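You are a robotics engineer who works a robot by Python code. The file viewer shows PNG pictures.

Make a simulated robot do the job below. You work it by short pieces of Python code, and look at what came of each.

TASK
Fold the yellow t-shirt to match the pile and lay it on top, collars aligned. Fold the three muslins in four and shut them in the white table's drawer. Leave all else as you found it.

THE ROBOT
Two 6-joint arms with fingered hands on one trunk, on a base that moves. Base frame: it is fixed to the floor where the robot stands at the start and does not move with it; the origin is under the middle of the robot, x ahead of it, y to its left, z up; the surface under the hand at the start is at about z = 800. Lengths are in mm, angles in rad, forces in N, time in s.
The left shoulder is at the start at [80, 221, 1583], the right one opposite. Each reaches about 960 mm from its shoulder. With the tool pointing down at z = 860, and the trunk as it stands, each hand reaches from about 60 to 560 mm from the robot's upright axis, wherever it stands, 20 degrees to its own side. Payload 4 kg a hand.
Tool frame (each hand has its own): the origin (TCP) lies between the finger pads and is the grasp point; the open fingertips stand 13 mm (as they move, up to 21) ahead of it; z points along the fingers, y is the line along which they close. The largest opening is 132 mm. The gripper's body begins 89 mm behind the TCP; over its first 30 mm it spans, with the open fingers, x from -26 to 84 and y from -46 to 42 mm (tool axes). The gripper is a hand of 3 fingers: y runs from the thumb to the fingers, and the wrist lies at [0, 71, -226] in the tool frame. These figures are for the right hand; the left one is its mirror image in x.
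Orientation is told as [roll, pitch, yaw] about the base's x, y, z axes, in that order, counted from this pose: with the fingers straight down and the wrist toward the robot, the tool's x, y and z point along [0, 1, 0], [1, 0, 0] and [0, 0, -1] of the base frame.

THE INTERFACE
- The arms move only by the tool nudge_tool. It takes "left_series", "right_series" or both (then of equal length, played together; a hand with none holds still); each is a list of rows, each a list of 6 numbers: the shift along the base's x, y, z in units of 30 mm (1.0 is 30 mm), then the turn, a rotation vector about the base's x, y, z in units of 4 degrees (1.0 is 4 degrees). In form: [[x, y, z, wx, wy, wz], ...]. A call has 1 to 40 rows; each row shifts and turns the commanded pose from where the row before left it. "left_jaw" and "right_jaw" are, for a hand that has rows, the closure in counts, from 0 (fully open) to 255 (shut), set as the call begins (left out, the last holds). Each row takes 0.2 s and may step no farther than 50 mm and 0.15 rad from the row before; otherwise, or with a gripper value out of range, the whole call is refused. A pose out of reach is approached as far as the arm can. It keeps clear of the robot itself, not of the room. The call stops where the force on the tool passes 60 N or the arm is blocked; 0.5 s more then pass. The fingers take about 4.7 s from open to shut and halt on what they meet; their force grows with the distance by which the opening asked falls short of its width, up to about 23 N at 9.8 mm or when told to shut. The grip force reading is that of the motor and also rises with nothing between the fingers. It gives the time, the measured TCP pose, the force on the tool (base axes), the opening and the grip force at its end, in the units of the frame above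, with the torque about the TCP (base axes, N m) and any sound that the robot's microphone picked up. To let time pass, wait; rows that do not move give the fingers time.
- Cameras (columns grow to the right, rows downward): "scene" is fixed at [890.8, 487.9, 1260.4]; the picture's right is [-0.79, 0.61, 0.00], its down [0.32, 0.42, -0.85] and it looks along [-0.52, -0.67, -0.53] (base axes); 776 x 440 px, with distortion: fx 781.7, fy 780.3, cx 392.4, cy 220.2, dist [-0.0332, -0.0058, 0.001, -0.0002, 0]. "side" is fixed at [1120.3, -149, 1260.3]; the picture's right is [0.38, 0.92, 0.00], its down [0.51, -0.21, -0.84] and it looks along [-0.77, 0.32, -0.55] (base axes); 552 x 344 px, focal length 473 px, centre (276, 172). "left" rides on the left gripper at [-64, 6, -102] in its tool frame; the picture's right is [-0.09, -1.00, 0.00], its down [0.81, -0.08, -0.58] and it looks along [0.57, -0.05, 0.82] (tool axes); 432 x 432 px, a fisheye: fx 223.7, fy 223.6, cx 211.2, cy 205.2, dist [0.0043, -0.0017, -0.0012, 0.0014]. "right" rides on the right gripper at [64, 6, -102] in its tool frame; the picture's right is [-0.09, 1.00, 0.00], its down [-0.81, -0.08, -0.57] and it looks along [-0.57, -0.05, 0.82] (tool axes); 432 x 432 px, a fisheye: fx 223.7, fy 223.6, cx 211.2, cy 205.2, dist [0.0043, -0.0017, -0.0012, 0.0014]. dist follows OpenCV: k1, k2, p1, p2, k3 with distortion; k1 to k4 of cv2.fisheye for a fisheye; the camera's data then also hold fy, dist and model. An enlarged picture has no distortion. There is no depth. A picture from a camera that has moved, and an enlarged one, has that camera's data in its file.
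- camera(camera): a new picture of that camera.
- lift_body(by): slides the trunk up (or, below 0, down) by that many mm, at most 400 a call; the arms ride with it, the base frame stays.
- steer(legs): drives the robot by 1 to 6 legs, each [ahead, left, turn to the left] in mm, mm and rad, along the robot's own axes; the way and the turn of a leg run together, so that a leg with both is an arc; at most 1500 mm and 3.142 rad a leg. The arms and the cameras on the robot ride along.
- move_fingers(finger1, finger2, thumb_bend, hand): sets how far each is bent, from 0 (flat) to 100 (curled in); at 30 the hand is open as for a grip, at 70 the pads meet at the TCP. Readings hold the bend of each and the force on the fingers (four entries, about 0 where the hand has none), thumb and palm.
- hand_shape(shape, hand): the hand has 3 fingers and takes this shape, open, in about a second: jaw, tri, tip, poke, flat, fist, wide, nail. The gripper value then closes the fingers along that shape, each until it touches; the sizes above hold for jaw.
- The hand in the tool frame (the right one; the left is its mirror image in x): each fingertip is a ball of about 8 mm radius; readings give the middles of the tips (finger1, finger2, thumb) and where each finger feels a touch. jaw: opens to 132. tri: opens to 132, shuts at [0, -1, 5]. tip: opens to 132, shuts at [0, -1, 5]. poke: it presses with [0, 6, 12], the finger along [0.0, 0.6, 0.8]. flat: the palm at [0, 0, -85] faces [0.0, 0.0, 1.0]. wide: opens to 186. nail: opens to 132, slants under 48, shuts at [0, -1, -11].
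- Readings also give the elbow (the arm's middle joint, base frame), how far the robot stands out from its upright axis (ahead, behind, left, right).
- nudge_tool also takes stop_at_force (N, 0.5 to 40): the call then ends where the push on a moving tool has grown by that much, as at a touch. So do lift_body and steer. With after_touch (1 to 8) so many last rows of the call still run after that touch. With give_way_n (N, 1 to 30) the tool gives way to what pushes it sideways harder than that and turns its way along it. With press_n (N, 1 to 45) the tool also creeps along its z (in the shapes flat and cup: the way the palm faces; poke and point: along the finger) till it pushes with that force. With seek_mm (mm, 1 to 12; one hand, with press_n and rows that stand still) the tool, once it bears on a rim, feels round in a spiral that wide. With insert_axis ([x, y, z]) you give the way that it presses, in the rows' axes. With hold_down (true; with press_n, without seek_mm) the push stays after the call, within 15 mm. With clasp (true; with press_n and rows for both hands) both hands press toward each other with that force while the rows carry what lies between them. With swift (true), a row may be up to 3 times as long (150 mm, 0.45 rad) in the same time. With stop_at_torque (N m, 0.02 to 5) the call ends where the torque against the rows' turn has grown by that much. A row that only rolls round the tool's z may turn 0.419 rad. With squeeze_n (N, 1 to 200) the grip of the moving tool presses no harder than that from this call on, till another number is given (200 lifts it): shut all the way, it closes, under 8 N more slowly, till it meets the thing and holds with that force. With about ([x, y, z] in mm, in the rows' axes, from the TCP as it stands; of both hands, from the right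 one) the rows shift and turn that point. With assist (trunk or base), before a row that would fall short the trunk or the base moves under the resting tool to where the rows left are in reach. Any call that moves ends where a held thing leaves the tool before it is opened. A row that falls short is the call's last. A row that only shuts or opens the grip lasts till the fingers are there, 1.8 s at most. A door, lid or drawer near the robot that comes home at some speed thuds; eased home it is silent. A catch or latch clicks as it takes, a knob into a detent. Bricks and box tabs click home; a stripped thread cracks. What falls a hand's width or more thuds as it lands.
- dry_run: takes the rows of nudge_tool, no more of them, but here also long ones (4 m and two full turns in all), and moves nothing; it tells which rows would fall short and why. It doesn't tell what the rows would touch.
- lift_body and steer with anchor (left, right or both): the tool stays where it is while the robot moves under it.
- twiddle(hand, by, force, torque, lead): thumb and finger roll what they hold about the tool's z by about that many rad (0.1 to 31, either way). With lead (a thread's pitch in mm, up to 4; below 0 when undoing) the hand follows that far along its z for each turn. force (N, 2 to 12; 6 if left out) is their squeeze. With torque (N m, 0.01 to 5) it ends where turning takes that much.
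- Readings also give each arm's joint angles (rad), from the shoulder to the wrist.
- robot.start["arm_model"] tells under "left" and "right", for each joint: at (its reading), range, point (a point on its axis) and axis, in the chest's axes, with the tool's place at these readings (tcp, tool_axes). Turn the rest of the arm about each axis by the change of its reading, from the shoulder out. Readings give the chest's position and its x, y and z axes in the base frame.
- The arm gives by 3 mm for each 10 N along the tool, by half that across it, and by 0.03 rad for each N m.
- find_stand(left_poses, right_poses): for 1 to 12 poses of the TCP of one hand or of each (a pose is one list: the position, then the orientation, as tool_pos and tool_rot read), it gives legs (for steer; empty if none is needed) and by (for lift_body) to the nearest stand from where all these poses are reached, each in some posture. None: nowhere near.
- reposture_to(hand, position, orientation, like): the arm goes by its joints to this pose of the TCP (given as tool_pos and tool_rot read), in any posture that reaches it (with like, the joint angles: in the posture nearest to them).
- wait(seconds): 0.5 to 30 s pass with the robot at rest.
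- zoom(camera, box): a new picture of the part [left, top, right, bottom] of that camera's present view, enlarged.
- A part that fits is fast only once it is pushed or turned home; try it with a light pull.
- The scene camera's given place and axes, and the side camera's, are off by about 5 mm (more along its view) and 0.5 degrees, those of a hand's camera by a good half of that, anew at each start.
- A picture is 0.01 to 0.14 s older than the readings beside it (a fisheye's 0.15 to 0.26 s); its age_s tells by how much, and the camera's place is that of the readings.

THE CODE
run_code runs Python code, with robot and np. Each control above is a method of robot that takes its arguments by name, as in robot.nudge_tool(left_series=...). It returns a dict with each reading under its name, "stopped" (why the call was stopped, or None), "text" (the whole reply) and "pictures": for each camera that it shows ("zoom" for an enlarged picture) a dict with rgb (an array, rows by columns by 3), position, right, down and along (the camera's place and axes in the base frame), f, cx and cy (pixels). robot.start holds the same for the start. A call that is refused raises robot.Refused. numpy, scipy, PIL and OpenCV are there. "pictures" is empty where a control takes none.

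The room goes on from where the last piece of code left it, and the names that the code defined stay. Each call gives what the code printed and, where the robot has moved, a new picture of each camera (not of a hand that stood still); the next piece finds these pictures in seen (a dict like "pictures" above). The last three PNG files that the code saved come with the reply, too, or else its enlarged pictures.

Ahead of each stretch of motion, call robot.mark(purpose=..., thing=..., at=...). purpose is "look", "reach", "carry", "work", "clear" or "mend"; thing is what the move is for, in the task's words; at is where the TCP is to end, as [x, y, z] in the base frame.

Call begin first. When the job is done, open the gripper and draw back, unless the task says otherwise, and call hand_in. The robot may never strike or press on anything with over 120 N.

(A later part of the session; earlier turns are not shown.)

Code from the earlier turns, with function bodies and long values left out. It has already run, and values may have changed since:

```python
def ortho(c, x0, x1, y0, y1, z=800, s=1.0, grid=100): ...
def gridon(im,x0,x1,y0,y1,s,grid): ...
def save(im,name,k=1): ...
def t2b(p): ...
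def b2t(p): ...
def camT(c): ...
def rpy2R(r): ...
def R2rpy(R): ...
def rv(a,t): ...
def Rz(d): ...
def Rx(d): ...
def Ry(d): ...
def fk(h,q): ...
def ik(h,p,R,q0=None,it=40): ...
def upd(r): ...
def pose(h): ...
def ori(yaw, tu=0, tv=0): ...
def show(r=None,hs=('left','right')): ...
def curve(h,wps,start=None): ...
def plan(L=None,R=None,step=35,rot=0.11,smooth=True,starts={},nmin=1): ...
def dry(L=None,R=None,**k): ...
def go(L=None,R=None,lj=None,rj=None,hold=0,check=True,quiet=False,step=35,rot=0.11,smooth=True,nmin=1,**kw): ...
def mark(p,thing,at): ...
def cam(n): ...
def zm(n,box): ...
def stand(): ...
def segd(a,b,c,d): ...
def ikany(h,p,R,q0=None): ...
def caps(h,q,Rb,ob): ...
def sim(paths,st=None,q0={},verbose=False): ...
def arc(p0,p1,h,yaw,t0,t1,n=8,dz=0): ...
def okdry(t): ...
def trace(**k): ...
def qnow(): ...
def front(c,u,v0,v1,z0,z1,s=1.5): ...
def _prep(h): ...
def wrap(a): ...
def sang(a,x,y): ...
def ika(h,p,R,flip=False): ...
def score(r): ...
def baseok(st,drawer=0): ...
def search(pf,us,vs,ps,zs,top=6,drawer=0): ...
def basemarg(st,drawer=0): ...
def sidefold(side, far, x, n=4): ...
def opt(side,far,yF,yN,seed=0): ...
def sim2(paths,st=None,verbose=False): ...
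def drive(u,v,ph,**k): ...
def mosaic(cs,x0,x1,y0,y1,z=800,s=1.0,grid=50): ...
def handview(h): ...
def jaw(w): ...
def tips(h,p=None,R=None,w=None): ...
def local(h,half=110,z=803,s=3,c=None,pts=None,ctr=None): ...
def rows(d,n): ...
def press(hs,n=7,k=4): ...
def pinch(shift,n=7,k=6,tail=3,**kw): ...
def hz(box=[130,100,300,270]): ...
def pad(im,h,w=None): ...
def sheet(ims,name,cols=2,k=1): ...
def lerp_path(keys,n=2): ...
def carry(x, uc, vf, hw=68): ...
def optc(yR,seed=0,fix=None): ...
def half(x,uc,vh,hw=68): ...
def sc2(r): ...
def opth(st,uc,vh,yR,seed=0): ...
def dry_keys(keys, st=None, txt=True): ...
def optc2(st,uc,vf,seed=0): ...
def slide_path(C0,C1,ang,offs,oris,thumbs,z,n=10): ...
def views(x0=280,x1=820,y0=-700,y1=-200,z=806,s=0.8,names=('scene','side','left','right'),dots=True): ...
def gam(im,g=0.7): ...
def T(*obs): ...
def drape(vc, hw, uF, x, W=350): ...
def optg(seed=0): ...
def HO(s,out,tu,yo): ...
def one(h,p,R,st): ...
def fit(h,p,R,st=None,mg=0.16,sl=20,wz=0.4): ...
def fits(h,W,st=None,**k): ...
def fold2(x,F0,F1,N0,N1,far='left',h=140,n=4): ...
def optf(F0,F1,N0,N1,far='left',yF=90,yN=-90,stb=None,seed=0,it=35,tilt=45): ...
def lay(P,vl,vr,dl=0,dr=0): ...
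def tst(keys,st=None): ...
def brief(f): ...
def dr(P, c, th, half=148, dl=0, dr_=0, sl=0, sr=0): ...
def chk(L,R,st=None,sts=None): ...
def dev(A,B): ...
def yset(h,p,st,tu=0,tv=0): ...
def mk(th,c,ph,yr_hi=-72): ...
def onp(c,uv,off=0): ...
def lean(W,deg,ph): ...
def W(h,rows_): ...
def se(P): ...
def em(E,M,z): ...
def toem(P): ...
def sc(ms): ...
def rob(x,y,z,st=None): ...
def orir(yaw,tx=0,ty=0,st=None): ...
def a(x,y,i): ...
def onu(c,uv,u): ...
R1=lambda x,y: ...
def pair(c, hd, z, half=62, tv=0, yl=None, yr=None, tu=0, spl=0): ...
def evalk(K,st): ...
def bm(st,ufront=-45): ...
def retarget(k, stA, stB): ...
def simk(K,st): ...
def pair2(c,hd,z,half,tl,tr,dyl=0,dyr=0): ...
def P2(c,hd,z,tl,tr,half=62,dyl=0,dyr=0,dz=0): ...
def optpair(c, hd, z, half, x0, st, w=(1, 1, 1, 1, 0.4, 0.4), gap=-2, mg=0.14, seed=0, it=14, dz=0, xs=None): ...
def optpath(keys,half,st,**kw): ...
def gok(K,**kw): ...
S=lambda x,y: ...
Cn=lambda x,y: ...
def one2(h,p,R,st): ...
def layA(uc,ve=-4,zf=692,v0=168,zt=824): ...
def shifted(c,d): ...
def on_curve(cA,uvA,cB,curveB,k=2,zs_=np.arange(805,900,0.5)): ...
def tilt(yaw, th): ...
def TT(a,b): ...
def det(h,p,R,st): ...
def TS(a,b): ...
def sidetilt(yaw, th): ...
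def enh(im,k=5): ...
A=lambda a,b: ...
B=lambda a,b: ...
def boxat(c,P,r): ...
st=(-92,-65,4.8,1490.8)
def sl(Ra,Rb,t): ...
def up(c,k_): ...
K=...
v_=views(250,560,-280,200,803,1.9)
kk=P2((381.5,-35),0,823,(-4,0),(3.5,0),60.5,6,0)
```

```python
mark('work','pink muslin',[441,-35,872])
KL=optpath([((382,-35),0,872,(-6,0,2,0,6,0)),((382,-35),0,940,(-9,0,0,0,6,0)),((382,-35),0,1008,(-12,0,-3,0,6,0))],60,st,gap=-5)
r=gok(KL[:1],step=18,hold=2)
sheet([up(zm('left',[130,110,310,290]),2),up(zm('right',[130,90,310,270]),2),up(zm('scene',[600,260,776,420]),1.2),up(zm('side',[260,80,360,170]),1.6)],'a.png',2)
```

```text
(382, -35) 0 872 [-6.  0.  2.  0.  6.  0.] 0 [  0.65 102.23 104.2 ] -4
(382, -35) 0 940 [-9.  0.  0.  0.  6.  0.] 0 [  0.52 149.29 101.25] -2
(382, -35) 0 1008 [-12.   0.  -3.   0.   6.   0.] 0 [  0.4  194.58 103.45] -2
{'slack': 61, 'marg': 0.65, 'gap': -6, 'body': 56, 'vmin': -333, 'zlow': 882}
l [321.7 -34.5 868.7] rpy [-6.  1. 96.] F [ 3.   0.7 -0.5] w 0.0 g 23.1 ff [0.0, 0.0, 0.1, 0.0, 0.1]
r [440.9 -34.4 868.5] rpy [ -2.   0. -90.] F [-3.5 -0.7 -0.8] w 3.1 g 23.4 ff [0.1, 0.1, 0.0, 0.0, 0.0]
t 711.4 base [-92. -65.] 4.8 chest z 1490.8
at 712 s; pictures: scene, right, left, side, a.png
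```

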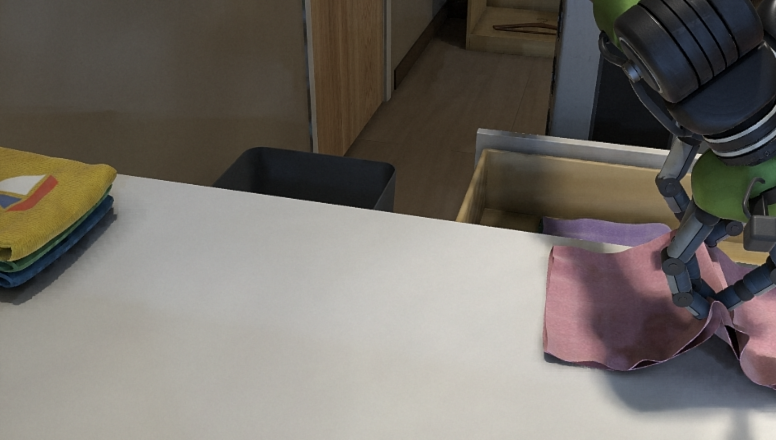

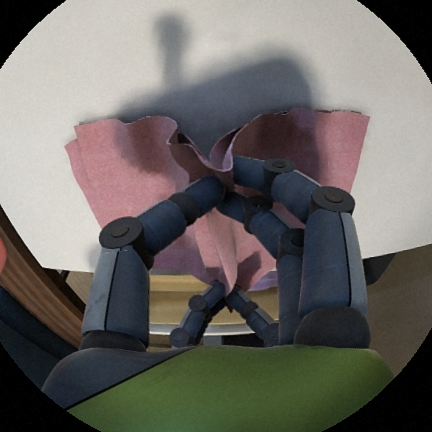

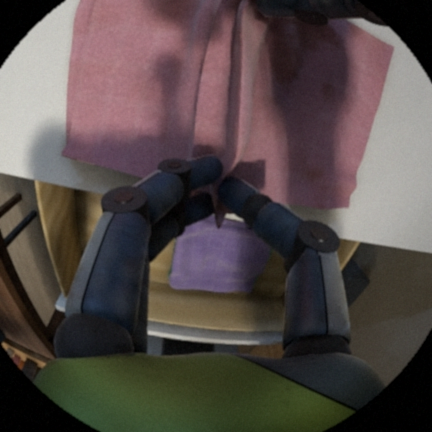

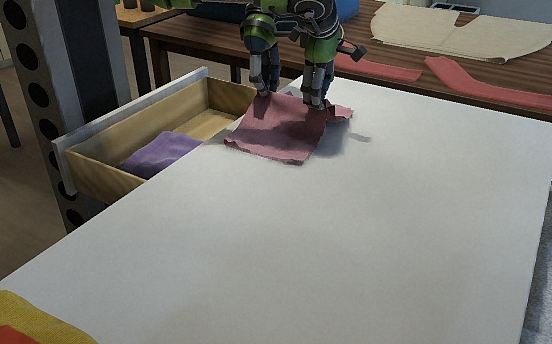

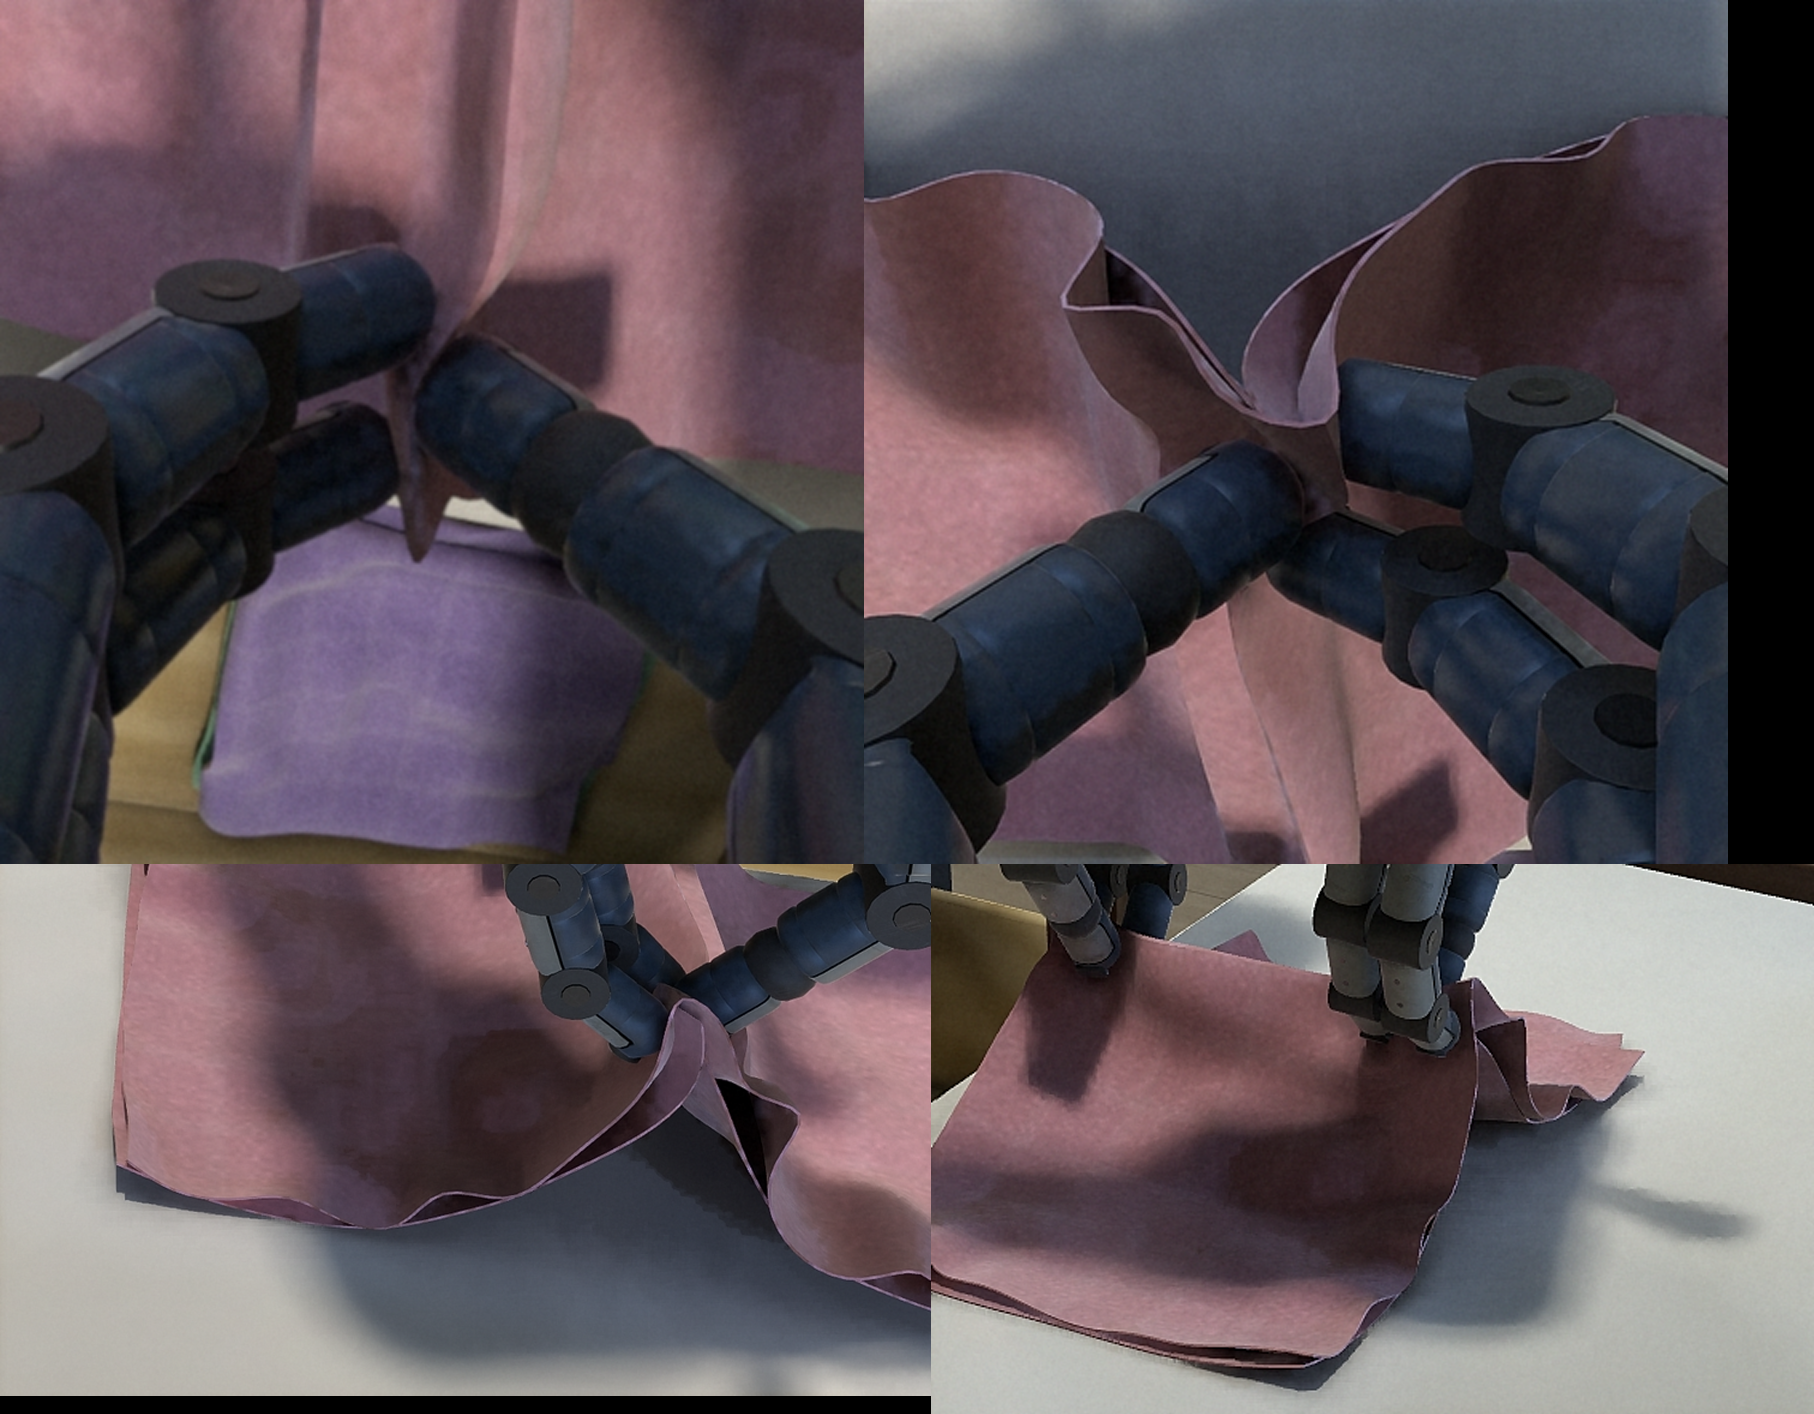

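```python
mark('work','pink muslin',[440,-35,1008])
KL=optpath([((381.5,-35),0,905,(-8.5,0,2.5,0,6,0)),((381.5,-35),0,950,(-10,0,0.5,0,6,0)),((381.5,-35),0,1008,(-12,0,-2,0,6,0))],58.3,st,gap=-4)
r=gok(KL,step=20,hold=3)
sheet([up(zm('left',[100,80,340,320]),2),up(zm('right',[100,60,340,300]),2),up(zm('scene',[560,130,776,400]),1.2),up(zm('side',[230,20,380,170]),1.6)],'a.png',2)
```

```text
(381.5, -35) 0 905 [-8.  0.  2.  0.  6.  0.] 0 [  0.57 122.84 101.17] -2
(381.5, -35) 0 950 [-10.   0.   0.   0.   6.   0.] 0 [  0.49 155.11 100.82] -3
(381.5, -35) 0 1008 [-12.   0.  -2.   0.   6.   0.] 0 [  0.39 193.27 103.85] -3
{'slack': 101, 'marg': 0.39, 'gap': -5, 'body': 56, 'vmin': -333, 'zlow': 935}
l [ 322.3  -35.5 1007.2] rpy [-12.   1.  96.] F [ 2.6  1.1 -0.8] w 0.0 g 23.0 ff [0.0, 0.0, 0.0, 0.1, 0.0]
r [ 440.2  -35.6 1007.8] rpy [  2.  -0. -90.] F [-2.7 -0.7 -0.8] w 3.1 g 23.2 ff [0.1, 0.0, 0.1, 0.0, 0.0]
t 715.2 base [-92. -65.] 4.8 chest z 1490.8
at 716 s; pictures: scene, right, left, side, a.png
```

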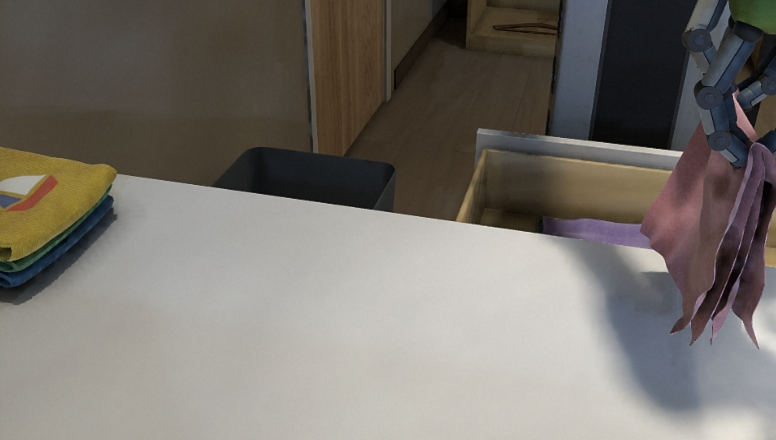

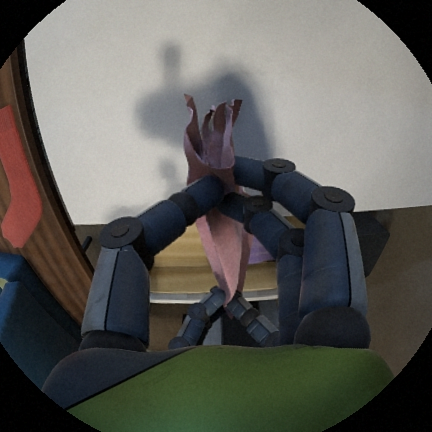

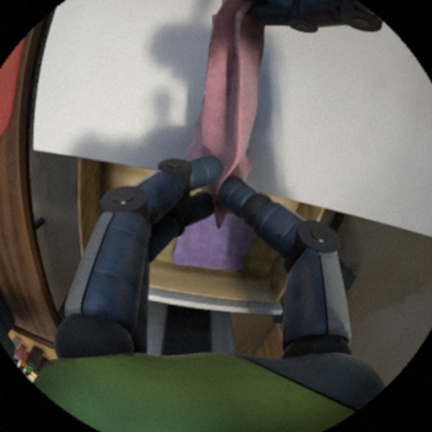

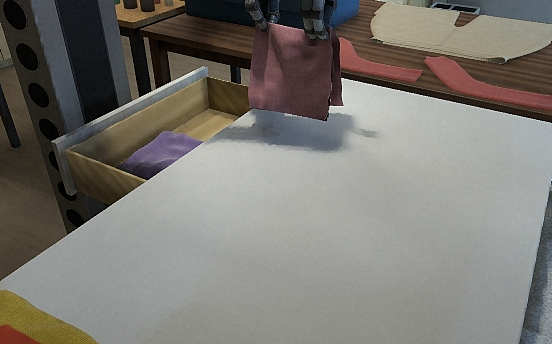

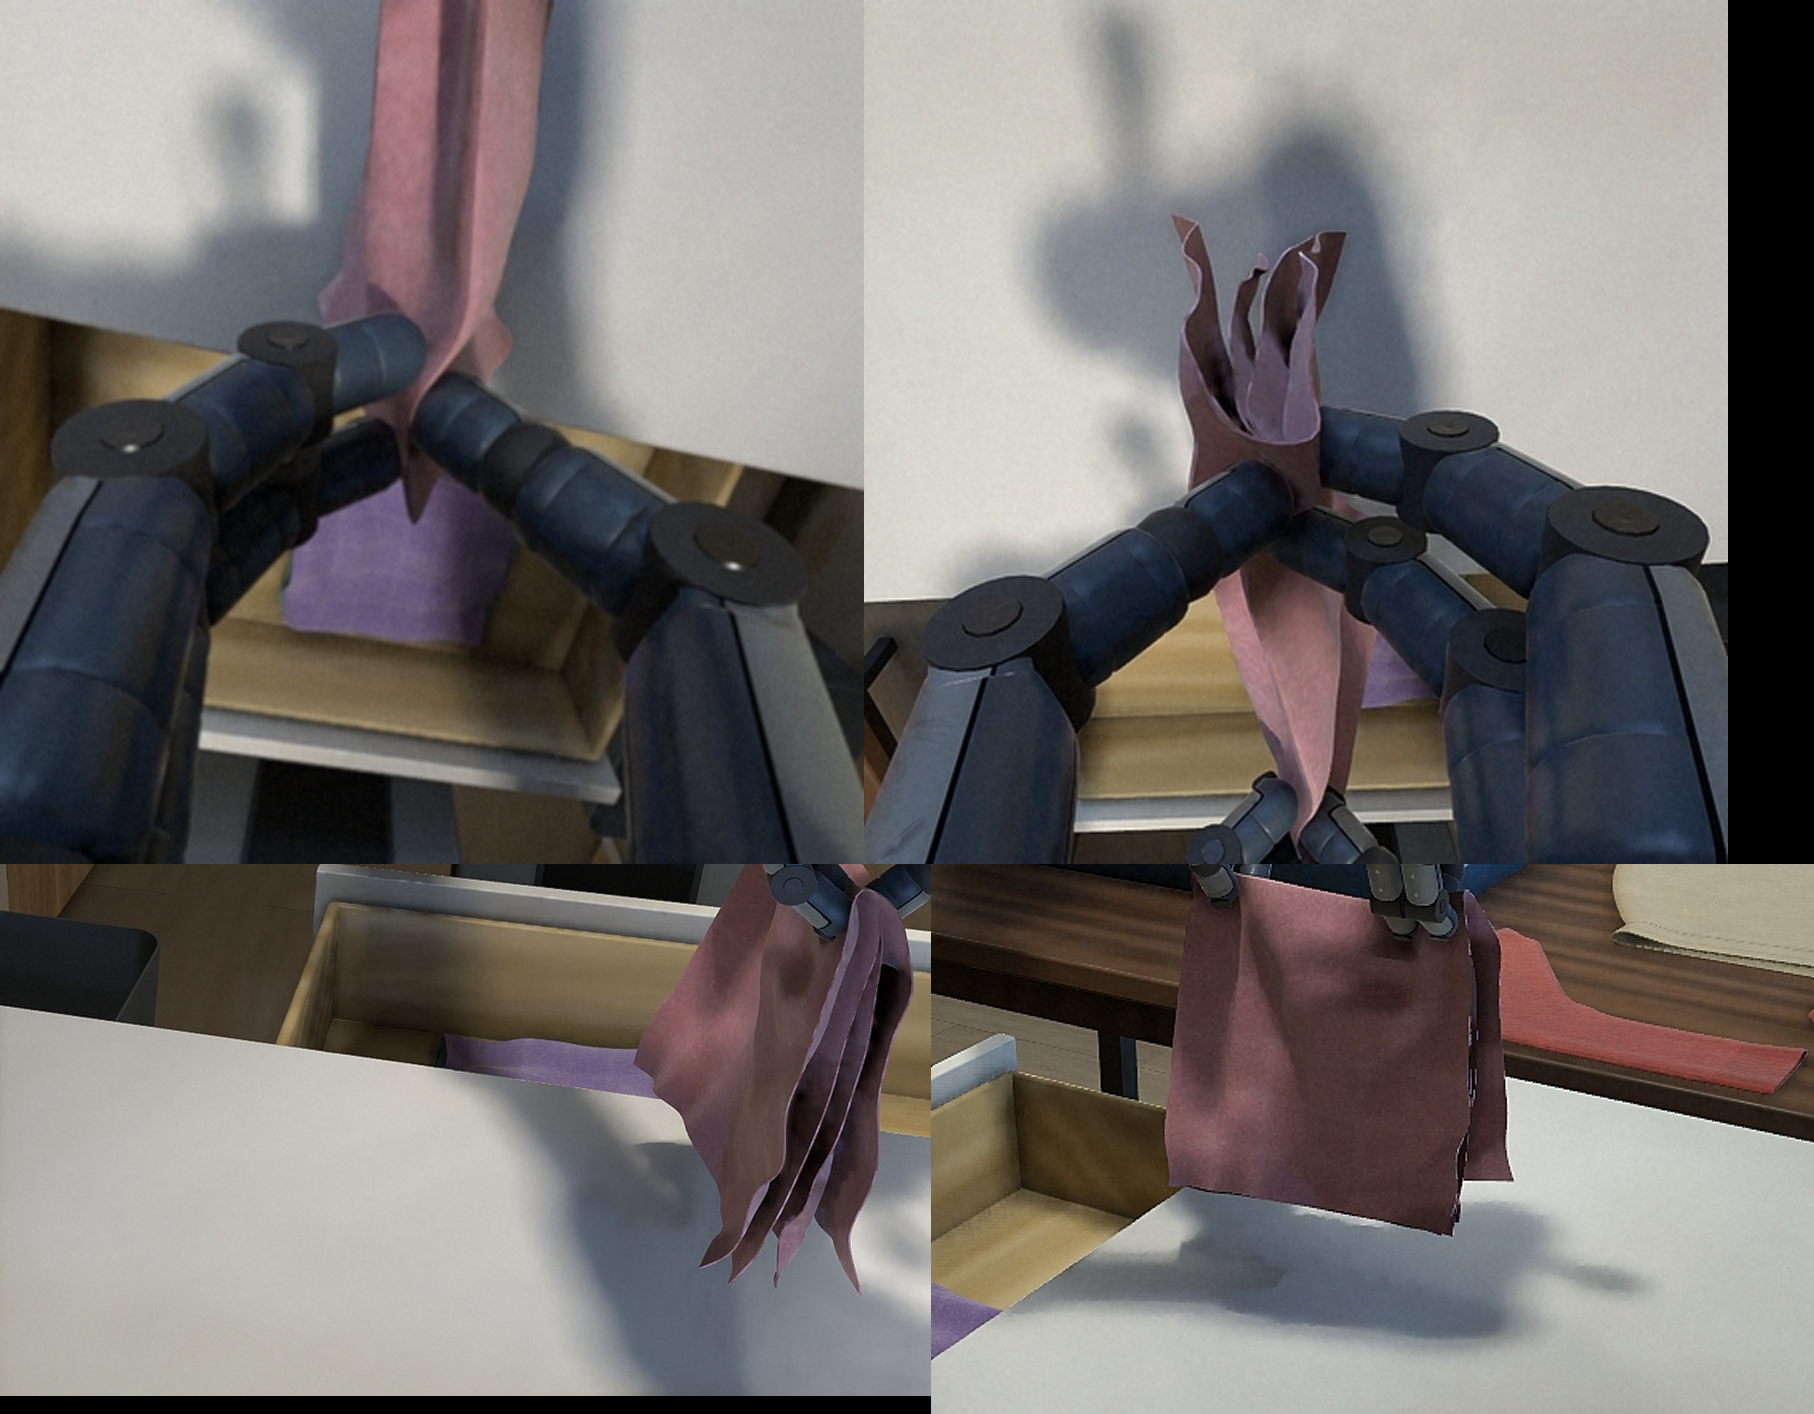

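```python
stB1=(-159,-147,14,1490.8); stB=(-159,-147,14,1442)
hf=58.5
print('transit')
KT=optpath([((230,-110),7,1005,(-12,0,-3,0,6,0)),((130,-200),1,985,(-12,0,-3,0,6,0)),((98,-240),-1.3,930,(-10,0,-1,0,6,0))],hf,stB1,gap=-4)
print('lay')
KD=optpath([((98,v),-1.3,z,(-6,tv,3,tv,6,0)) for v,z,tv in [(-243,862,0),(-215,820,4),(-160,808,10),(-98,806,15),(-68,768,19),(-46,730,21),(-34,709,22)]],hf,stB,gap=-4)
```

```text
transit
(230, -110) 7 1005 [-12.   1.  -3.   1.   6.  -2.] 0.01 [  0.34 279.59 101.3 ] -4
(130, -200) 1 985 [-12.   1.  -3.   1.   6.  -2.] 0.01 [  0.24 329.87  51.38] -4
(98, -240) -1.3 930 [-11.   0.  -0.   0.   7.   2.] 0.01 [  0.32 277.05  25.1 ] -1
lay
(98, -243) -1.3 862 [-7.  1.  3. -1.  6. -0.] 0.01 [  0.38 258.46  20.1 ] -2
(98, -215) -1.3 820 [-6.  5.  3.  5.  6. -2.] 0.01 [  0.54 240.35  53.22] -4
(98, -160) -1.3 808 [-6. 11.  4.  9.  7. -0.] 0.01 [  0.63 248.53  80.44] -2
(98, -98) -1.3 806 [-7. 16.  4. 15.  7.  1.] 0.01 [  0.42 215.54  95.24] -2
(98, -68) -1.3 768 [-7. 20.  4. 18.  7.  1.] 0.01 [  0.37 164.33  73.85] -2
(98, -46) -1.3 730 [-7. 22.  4. 20.  7.  1.] 0.01 [  0.38 118.78  52.95] -2
(98, -34) -1.3 709 [-7. 23.  3. 23.  6. -2.] 0.01 [ 0.4  91.75 41.03] -4
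at 716 s; pictures: none, as the robot has not moved
```

```python
mark('carry','pink muslin',[156,-241,930])
r=drive(-159,-147,14)
r=gok(KT,step=30,hold=1)
r=upd(robot.lift_body(by=-49)); show()
sheet([up(cam('left'),2),up(cam('right'),2)],'a.png',2)
```

```text
l [ 242.6  -51.7 1007.1] rpy [-12.   1. 105.] F [ 2.7  1.2 -0.7] w 0.0 g 23.0 ff [0.0, 0.0, 0.0, 0.0, 0.1]
r [ 359.5  -32.1 1007.2] rpy [  2.  -0. -81.] F [-3.3 -1.5  0. ] w 3.1 g 23.3 ff [0.1, 0.0, 0.0, 0.1, 0.0]
t 718.2 base [-163. -148.] 14.0 chest z 1490.8 
{'slack': 191, 'marg': 0.25, 'gap': -4, 'body': 16, 'vmin': -436, 'zlow': 995}
l [  38.6 -239.6  930.8] rpy [-11.   1.  95.] F [ 1.5  1.  -0.6] w 0.0 g 22.9 ff [0.0, 0.0, 0.0, 0.1, 0.1]
r [ 155.3 -242.5  930.9] rpy [  0.   0. -90.] F [-2.  -0.4  0. ] w 2.9 g 22.9 ff [0.0, 0.0, 0.0, 0.1, 0.0]
t 721.9 base [-163. -148.] 14.0 chest z 1490.8 
l [  39.1 -239.3  882.4] rpy [-11.   1.  95.] F [ 1.3  0.7 -0.3] w 0.0 g 22.4 ff [0.0, 0.0, 0.1, 0.0, 0.0]
r [ 155.4 -242.6  882.3] rpy [  0.   0. -90.] F [-1.4 -0.4  0.2] w 2.9 g 23.4 ff [0.1, 0.1, 0.0, 0.0, 0.0]
t 723.3 base [-163. -148.] 14.0 chest z 1442.2
at 724 s; pictures: scene, right, left, side, a.png
```

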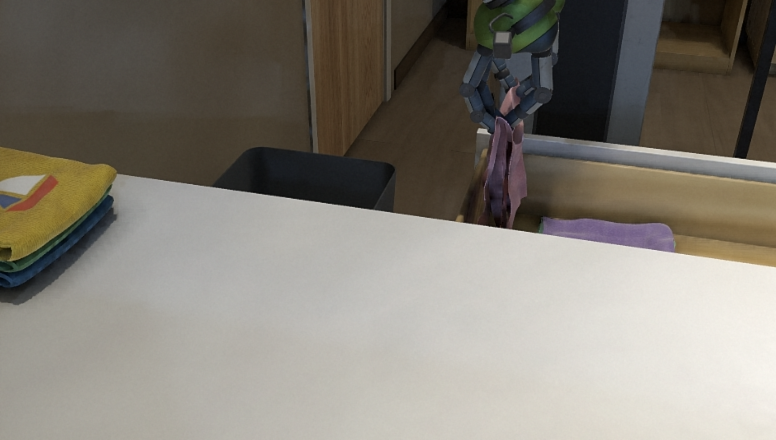

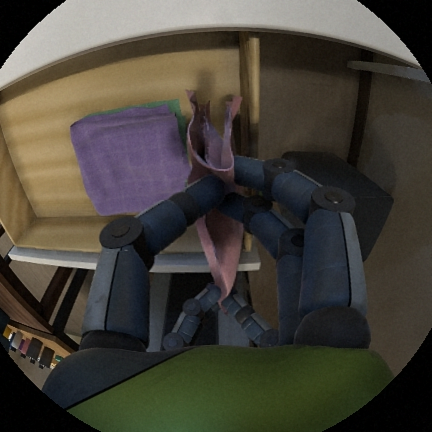

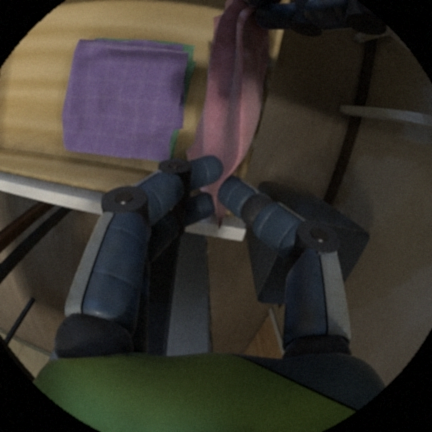

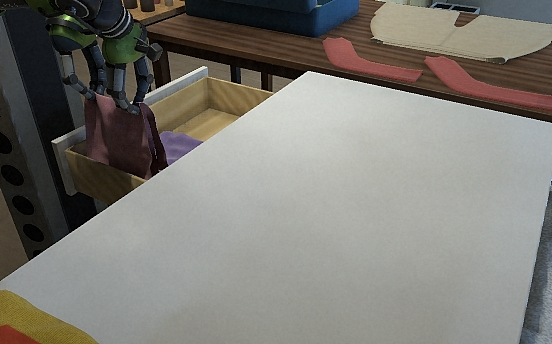

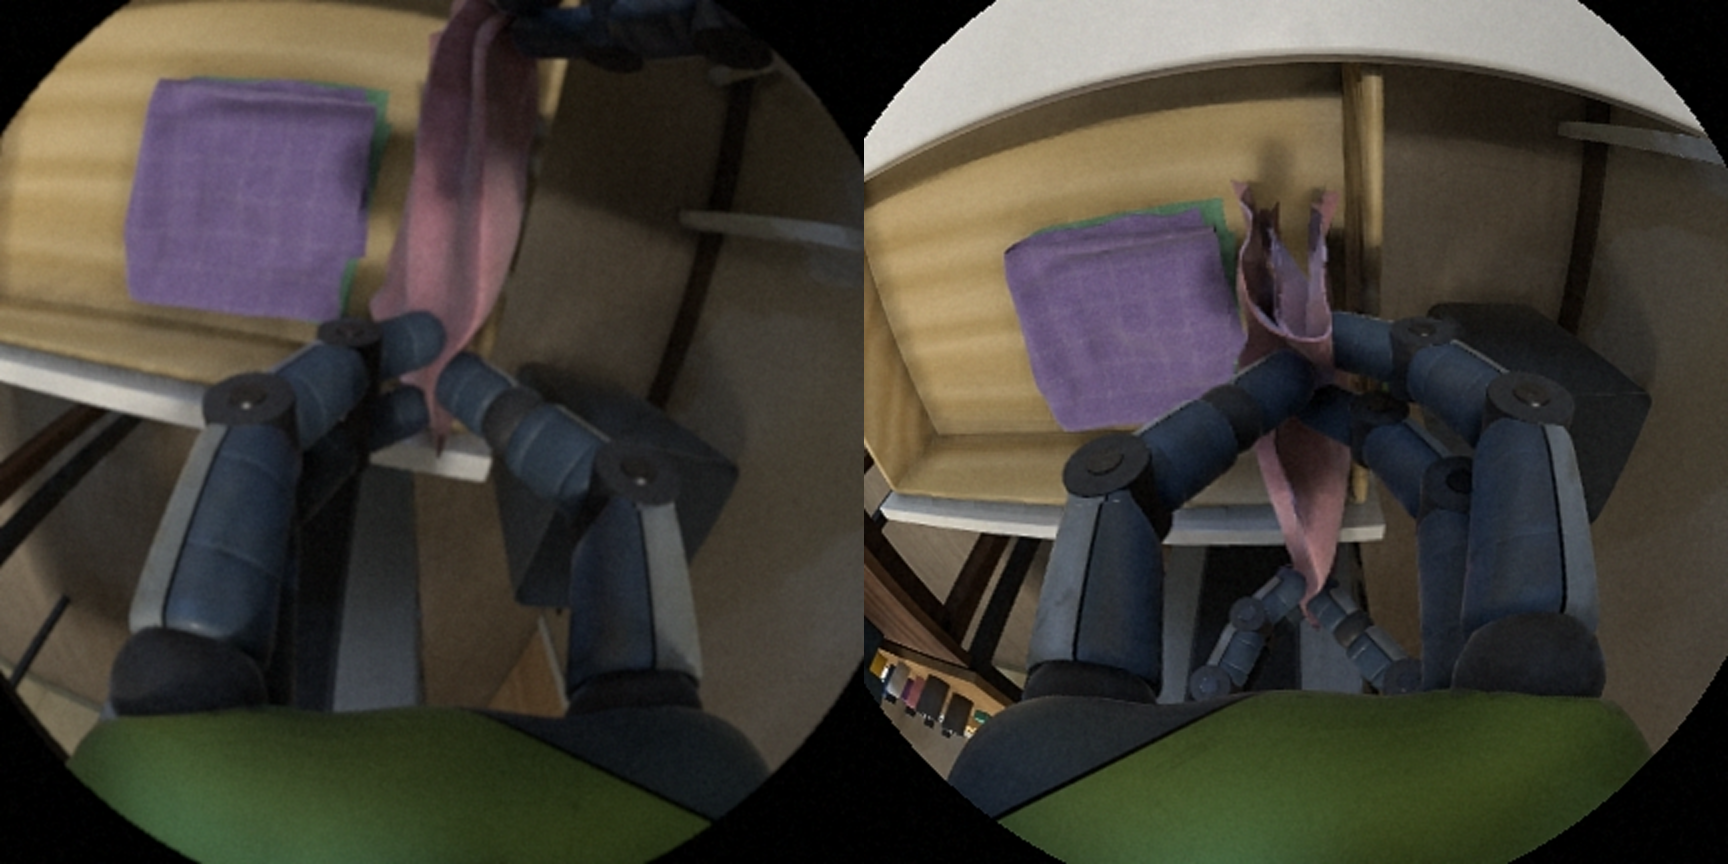

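```python
zl=zm('left',[30,10,270,230]); zr=zm('right',[40,60,280,280])
o1=ortho(zl,-60,260,-320,60,670,2.4,50); o2=ortho(zr,-60,260,-320,60,670,2.4,50)
zb=zm('side',[70,80,220,200]); za=zm('scene',[440,80,700,260])
sheet([o1,o2,up(zb,1.65),up(za,1.2)],'a.png',2)
```

```text
at 725 s; pictures: a.png
```

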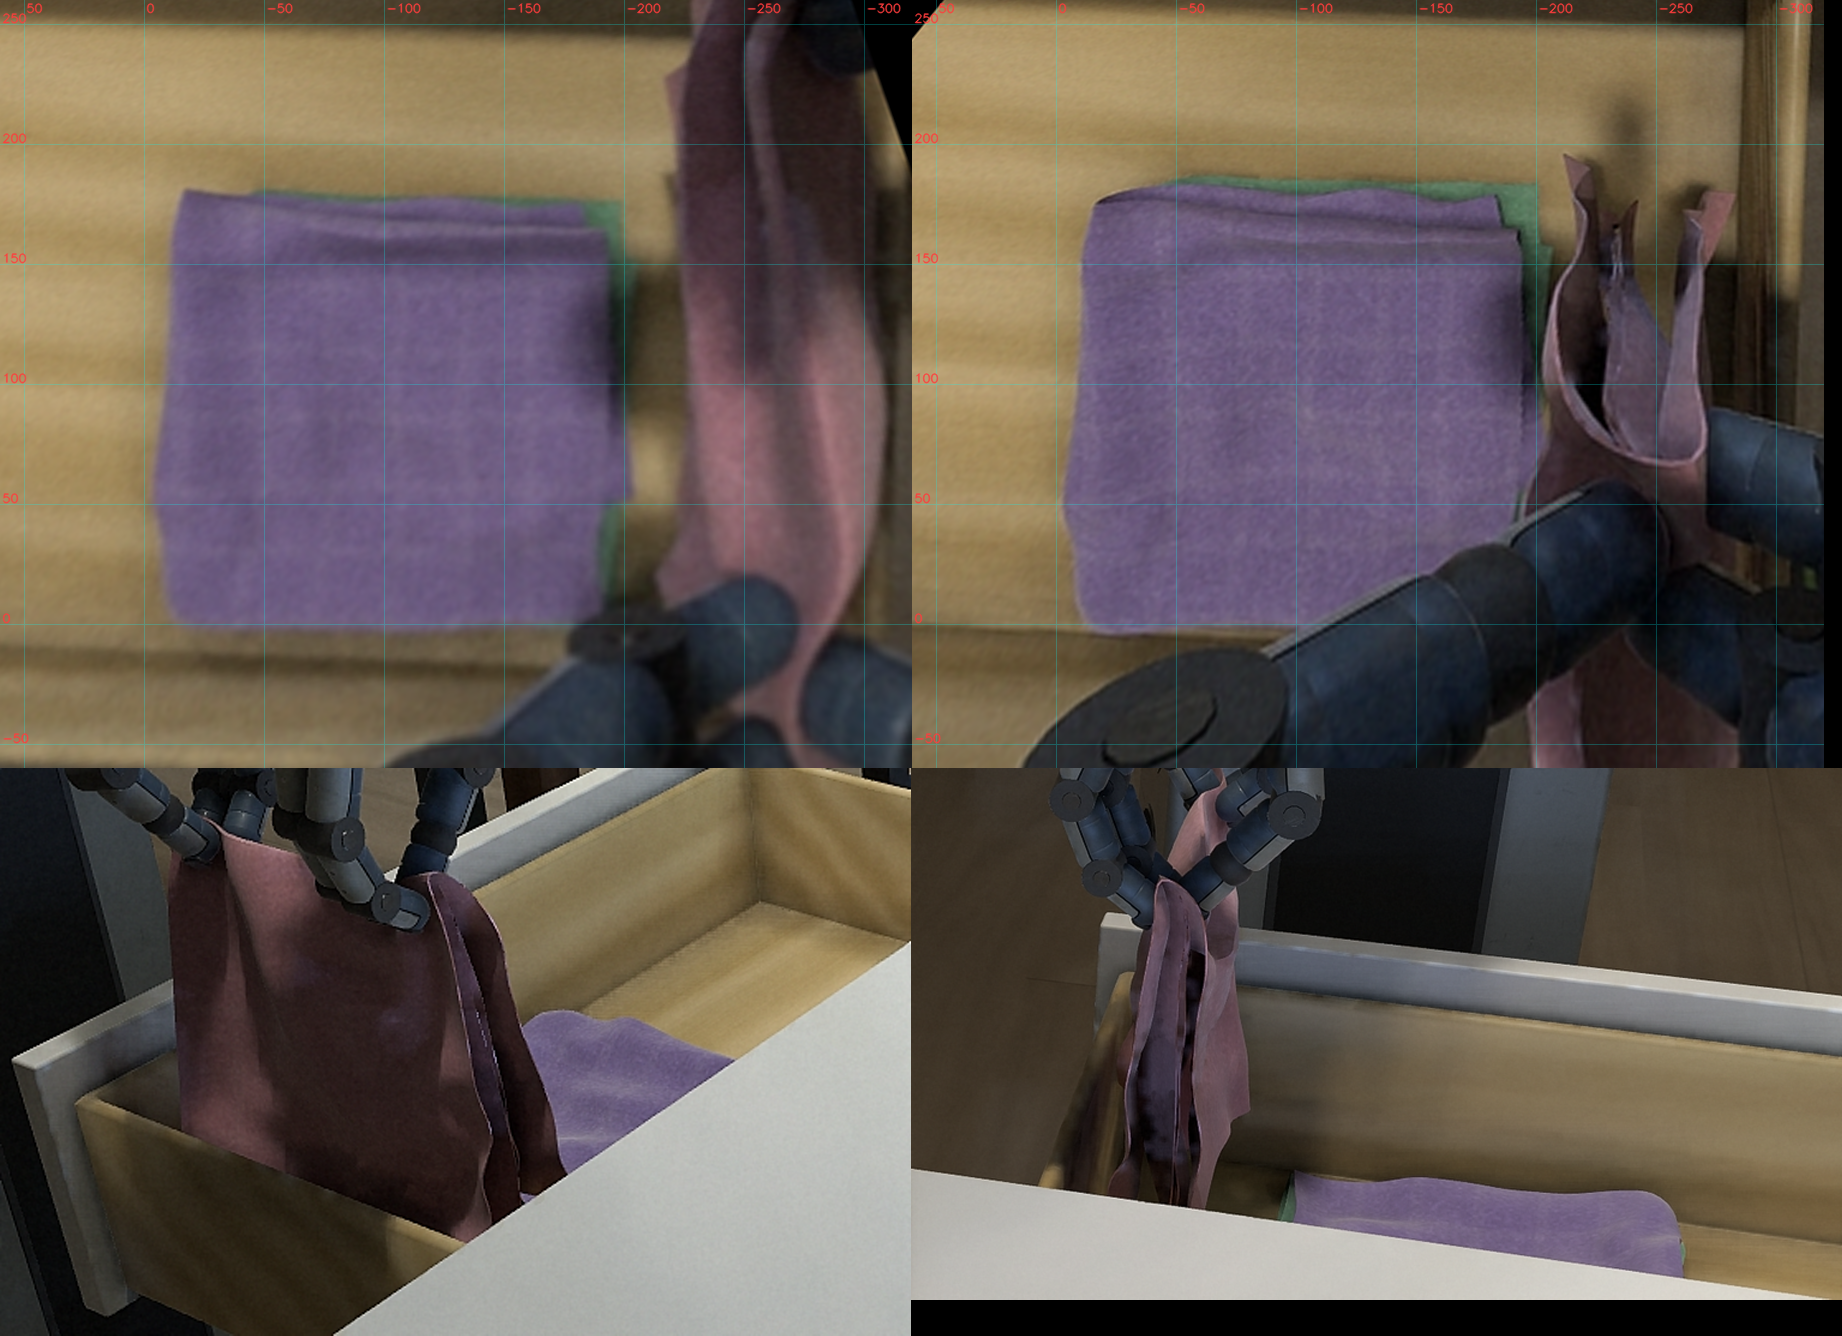

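```python
stB=tuple(stand()[:3])+(1442.2,); print(stB)
KD=optpath([((95,v),-1.3,z,(-6,tv,3,tv,6,0)) for v,z,tv in [(-244,846,0),(-222,822,4),(-160,808,10),(-98,806,15),(-68,768,19),(-46,730,21),(-34,709,22)]],hf,stB,gap=-4)
mark('carry','pink muslin',[153,-69,768])
r=gok(KD[:5],step=20,hold=1)
zb=zm('side',[70,80,220,200]); za=zm('scene',[480,120,740,280])
sheet([up(cam('left'),2),up(cam('right'),2),up(zb,1.65),up(za,1.2)],'a.png',2)
```

```text
(np.float64(-162.97682692204225), np.float64(-148.1503084250002), np.float64(13.993243766643268), 1442.2)
(95, -244) -1.3 846 [-7.  1.  3. -1.  6. -0.] 0.01 [  0.39 245.56  20.36] -2
(95, -222) -1.3 822 [-6.  5.  3.  5.  6. -2.] 0.01 [  0.53 238.97  50.14] -4
(95, -160) -1.3 808 [-6. 11.  4.  9.  7. -0.] 0.01 [  0.63 247.58  80.55] -2
(95, -98) -1.3 806 [-7. 16.  4. 15.  7.  1.] 0.01 [  0.42 214.44  94.89] -2
(95, -68) -1.3 768 [-7. 20.  4. 18.  7.  1.] 0.01 [  0.38 163.23  73.  ] -2
(95, -46) -1.3 730 [-7. 22.  4. 20.  7.  1.] 0.01 [  0.38 117.69  52.15] -2
(95, -34) -1.3 709 [-7. 23.  3. 23.  6. -2.] 0.01 [ 0.41 90.67 40.22] -4
{'slack': 163, 'marg': 0.32, 'gap': -4, 'body': 15, 'vmin': -453, 'zlow': 827}
l [ 36.1 -66.  767.6] rpy [-4. 21. 95.] F [2.6 1.4 0. ] w 0.0 g 23.7 ff [0.0, 0.1, 0.0, 0.0, 0.0]
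r [153.3 -68.8 767.9] rpy [ -4. -18. -90.] F [-2.5 -0.9  0.7] w 2.9 g 23.0 ff [0.1, 0.0, 0.0, 0.0, 0.0]
t 727.9 base [-163. -148.] 14.0 chest z 1442.2
at 728 s; pictures: scene, right, left, side, a.png
```

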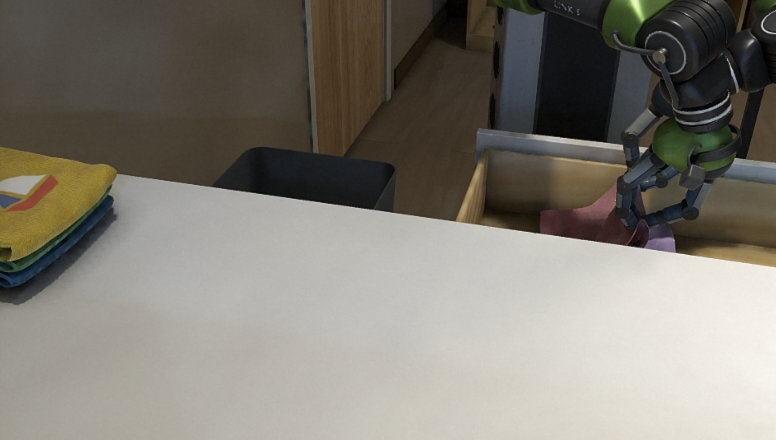

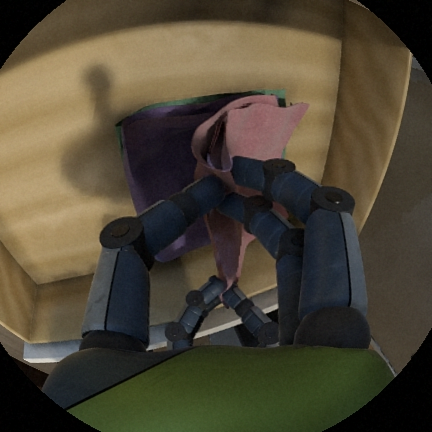

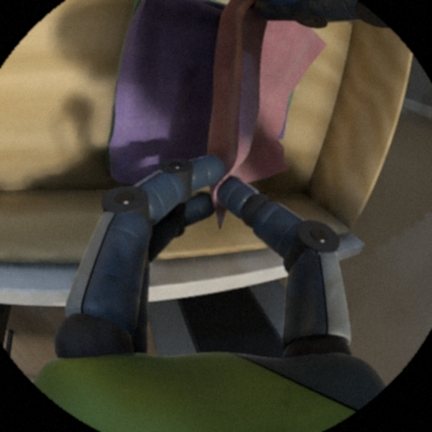

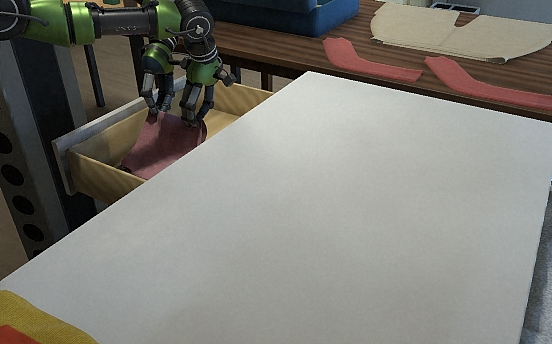

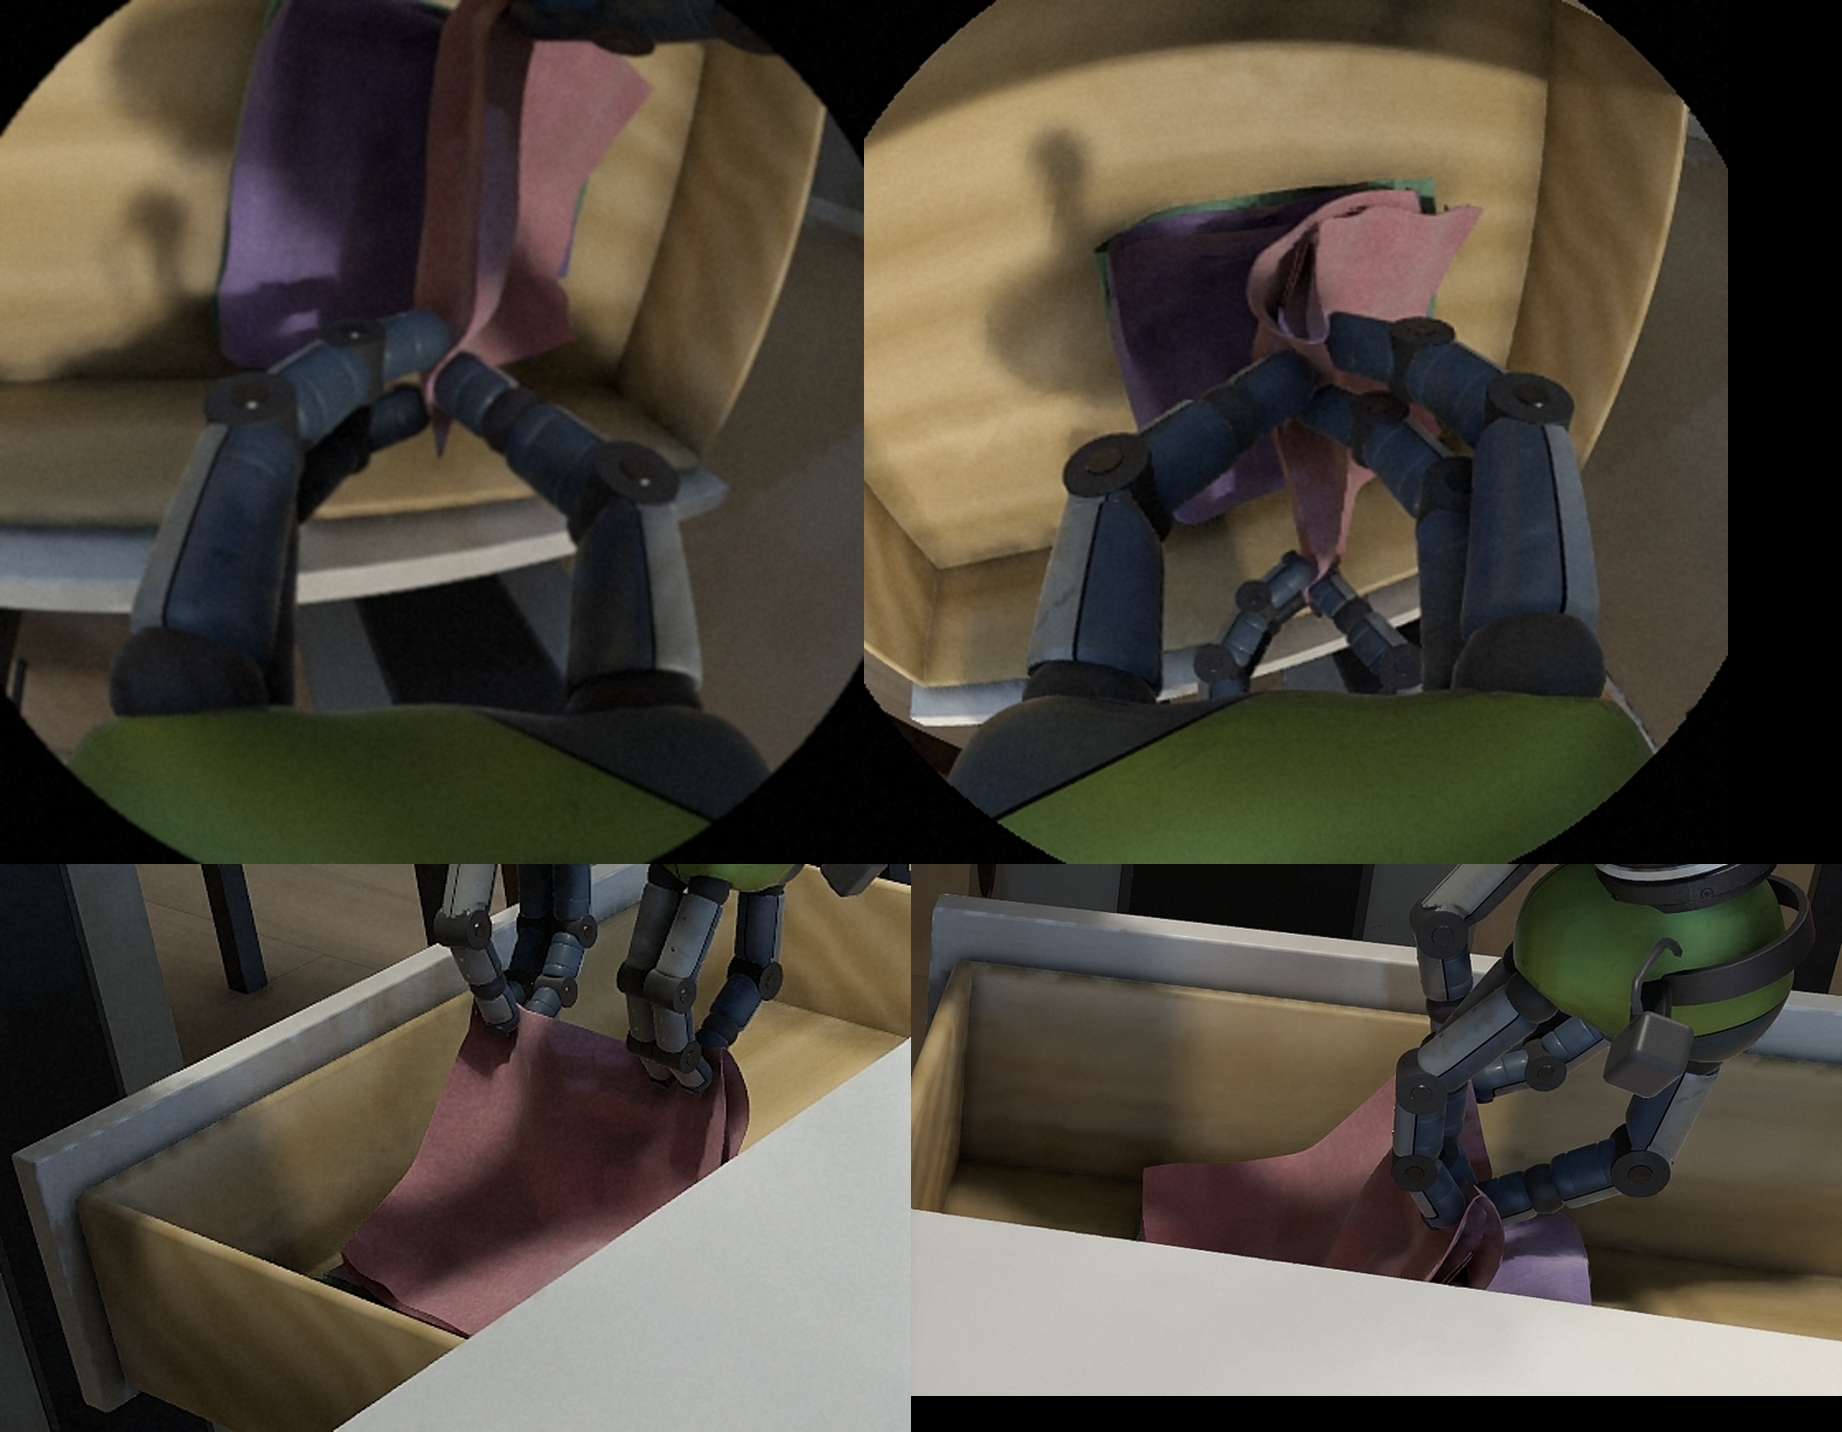

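```python
mark('carry','pink muslin',[153,-33,709])
KD2=optpath([((95,v),-1.3,z,(-6,tv,3,tv,6,0)) for v,z,tv in [(-44,732,22),(-30,709,24)]],hf-0.7,stB,gap=-4)
r=gok(KD2[:1],step=20,quiet=True)
r=gok(KD2[1:],step=12,hold=1,stop_at_force=7)
zb=zm('side',[70,80,220,200]); za=zm('scene',[480,120,740,280])
sheet([up(cam('left'),2),up(cam('right'),2),up(zb,1.65),up(za,1.2)],'a.png',2)
```

```text
(95, -44) -1.3 732 [-7. 23.  4. 22.  7. -2.] 0.01 [  0.39 115.01  48.67] -4
(95, -30) -1.3 709 [-7. 25.  4. 23.  6.  2.] 0.01 [ 0.42 85.69 32.49] -4
{'slack': 115, 'marg': 0.4, 'gap': -4, 'body': 49, 'vmin': -398, 'zlow': 789}
{'slack': 86, 'marg': 0.41, 'gap': -5, 'body': 40, 'vmin': -398, 'zlow': 765}
l [ 37.5 -28.9 709.4] rpy [-4. 25. 94.] F [2.2 1.2 0. ] w 0.0 g 22.5 ff [0.0, 0.0, 0.0, 0.0, 0.0]
r [153.5 -31.7 709.3] rpy [ -5. -23. -88.] F [-2.3 -0.6  0.7] w 2.6 g 22.9 ff [0.1, 0.1, 0.1, 0.1, 0.1]
t 731.2 base [-163. -148.] 14.0 chest z 1442.2
at 732 s; pictures: scene, right, left, side, a.png
```

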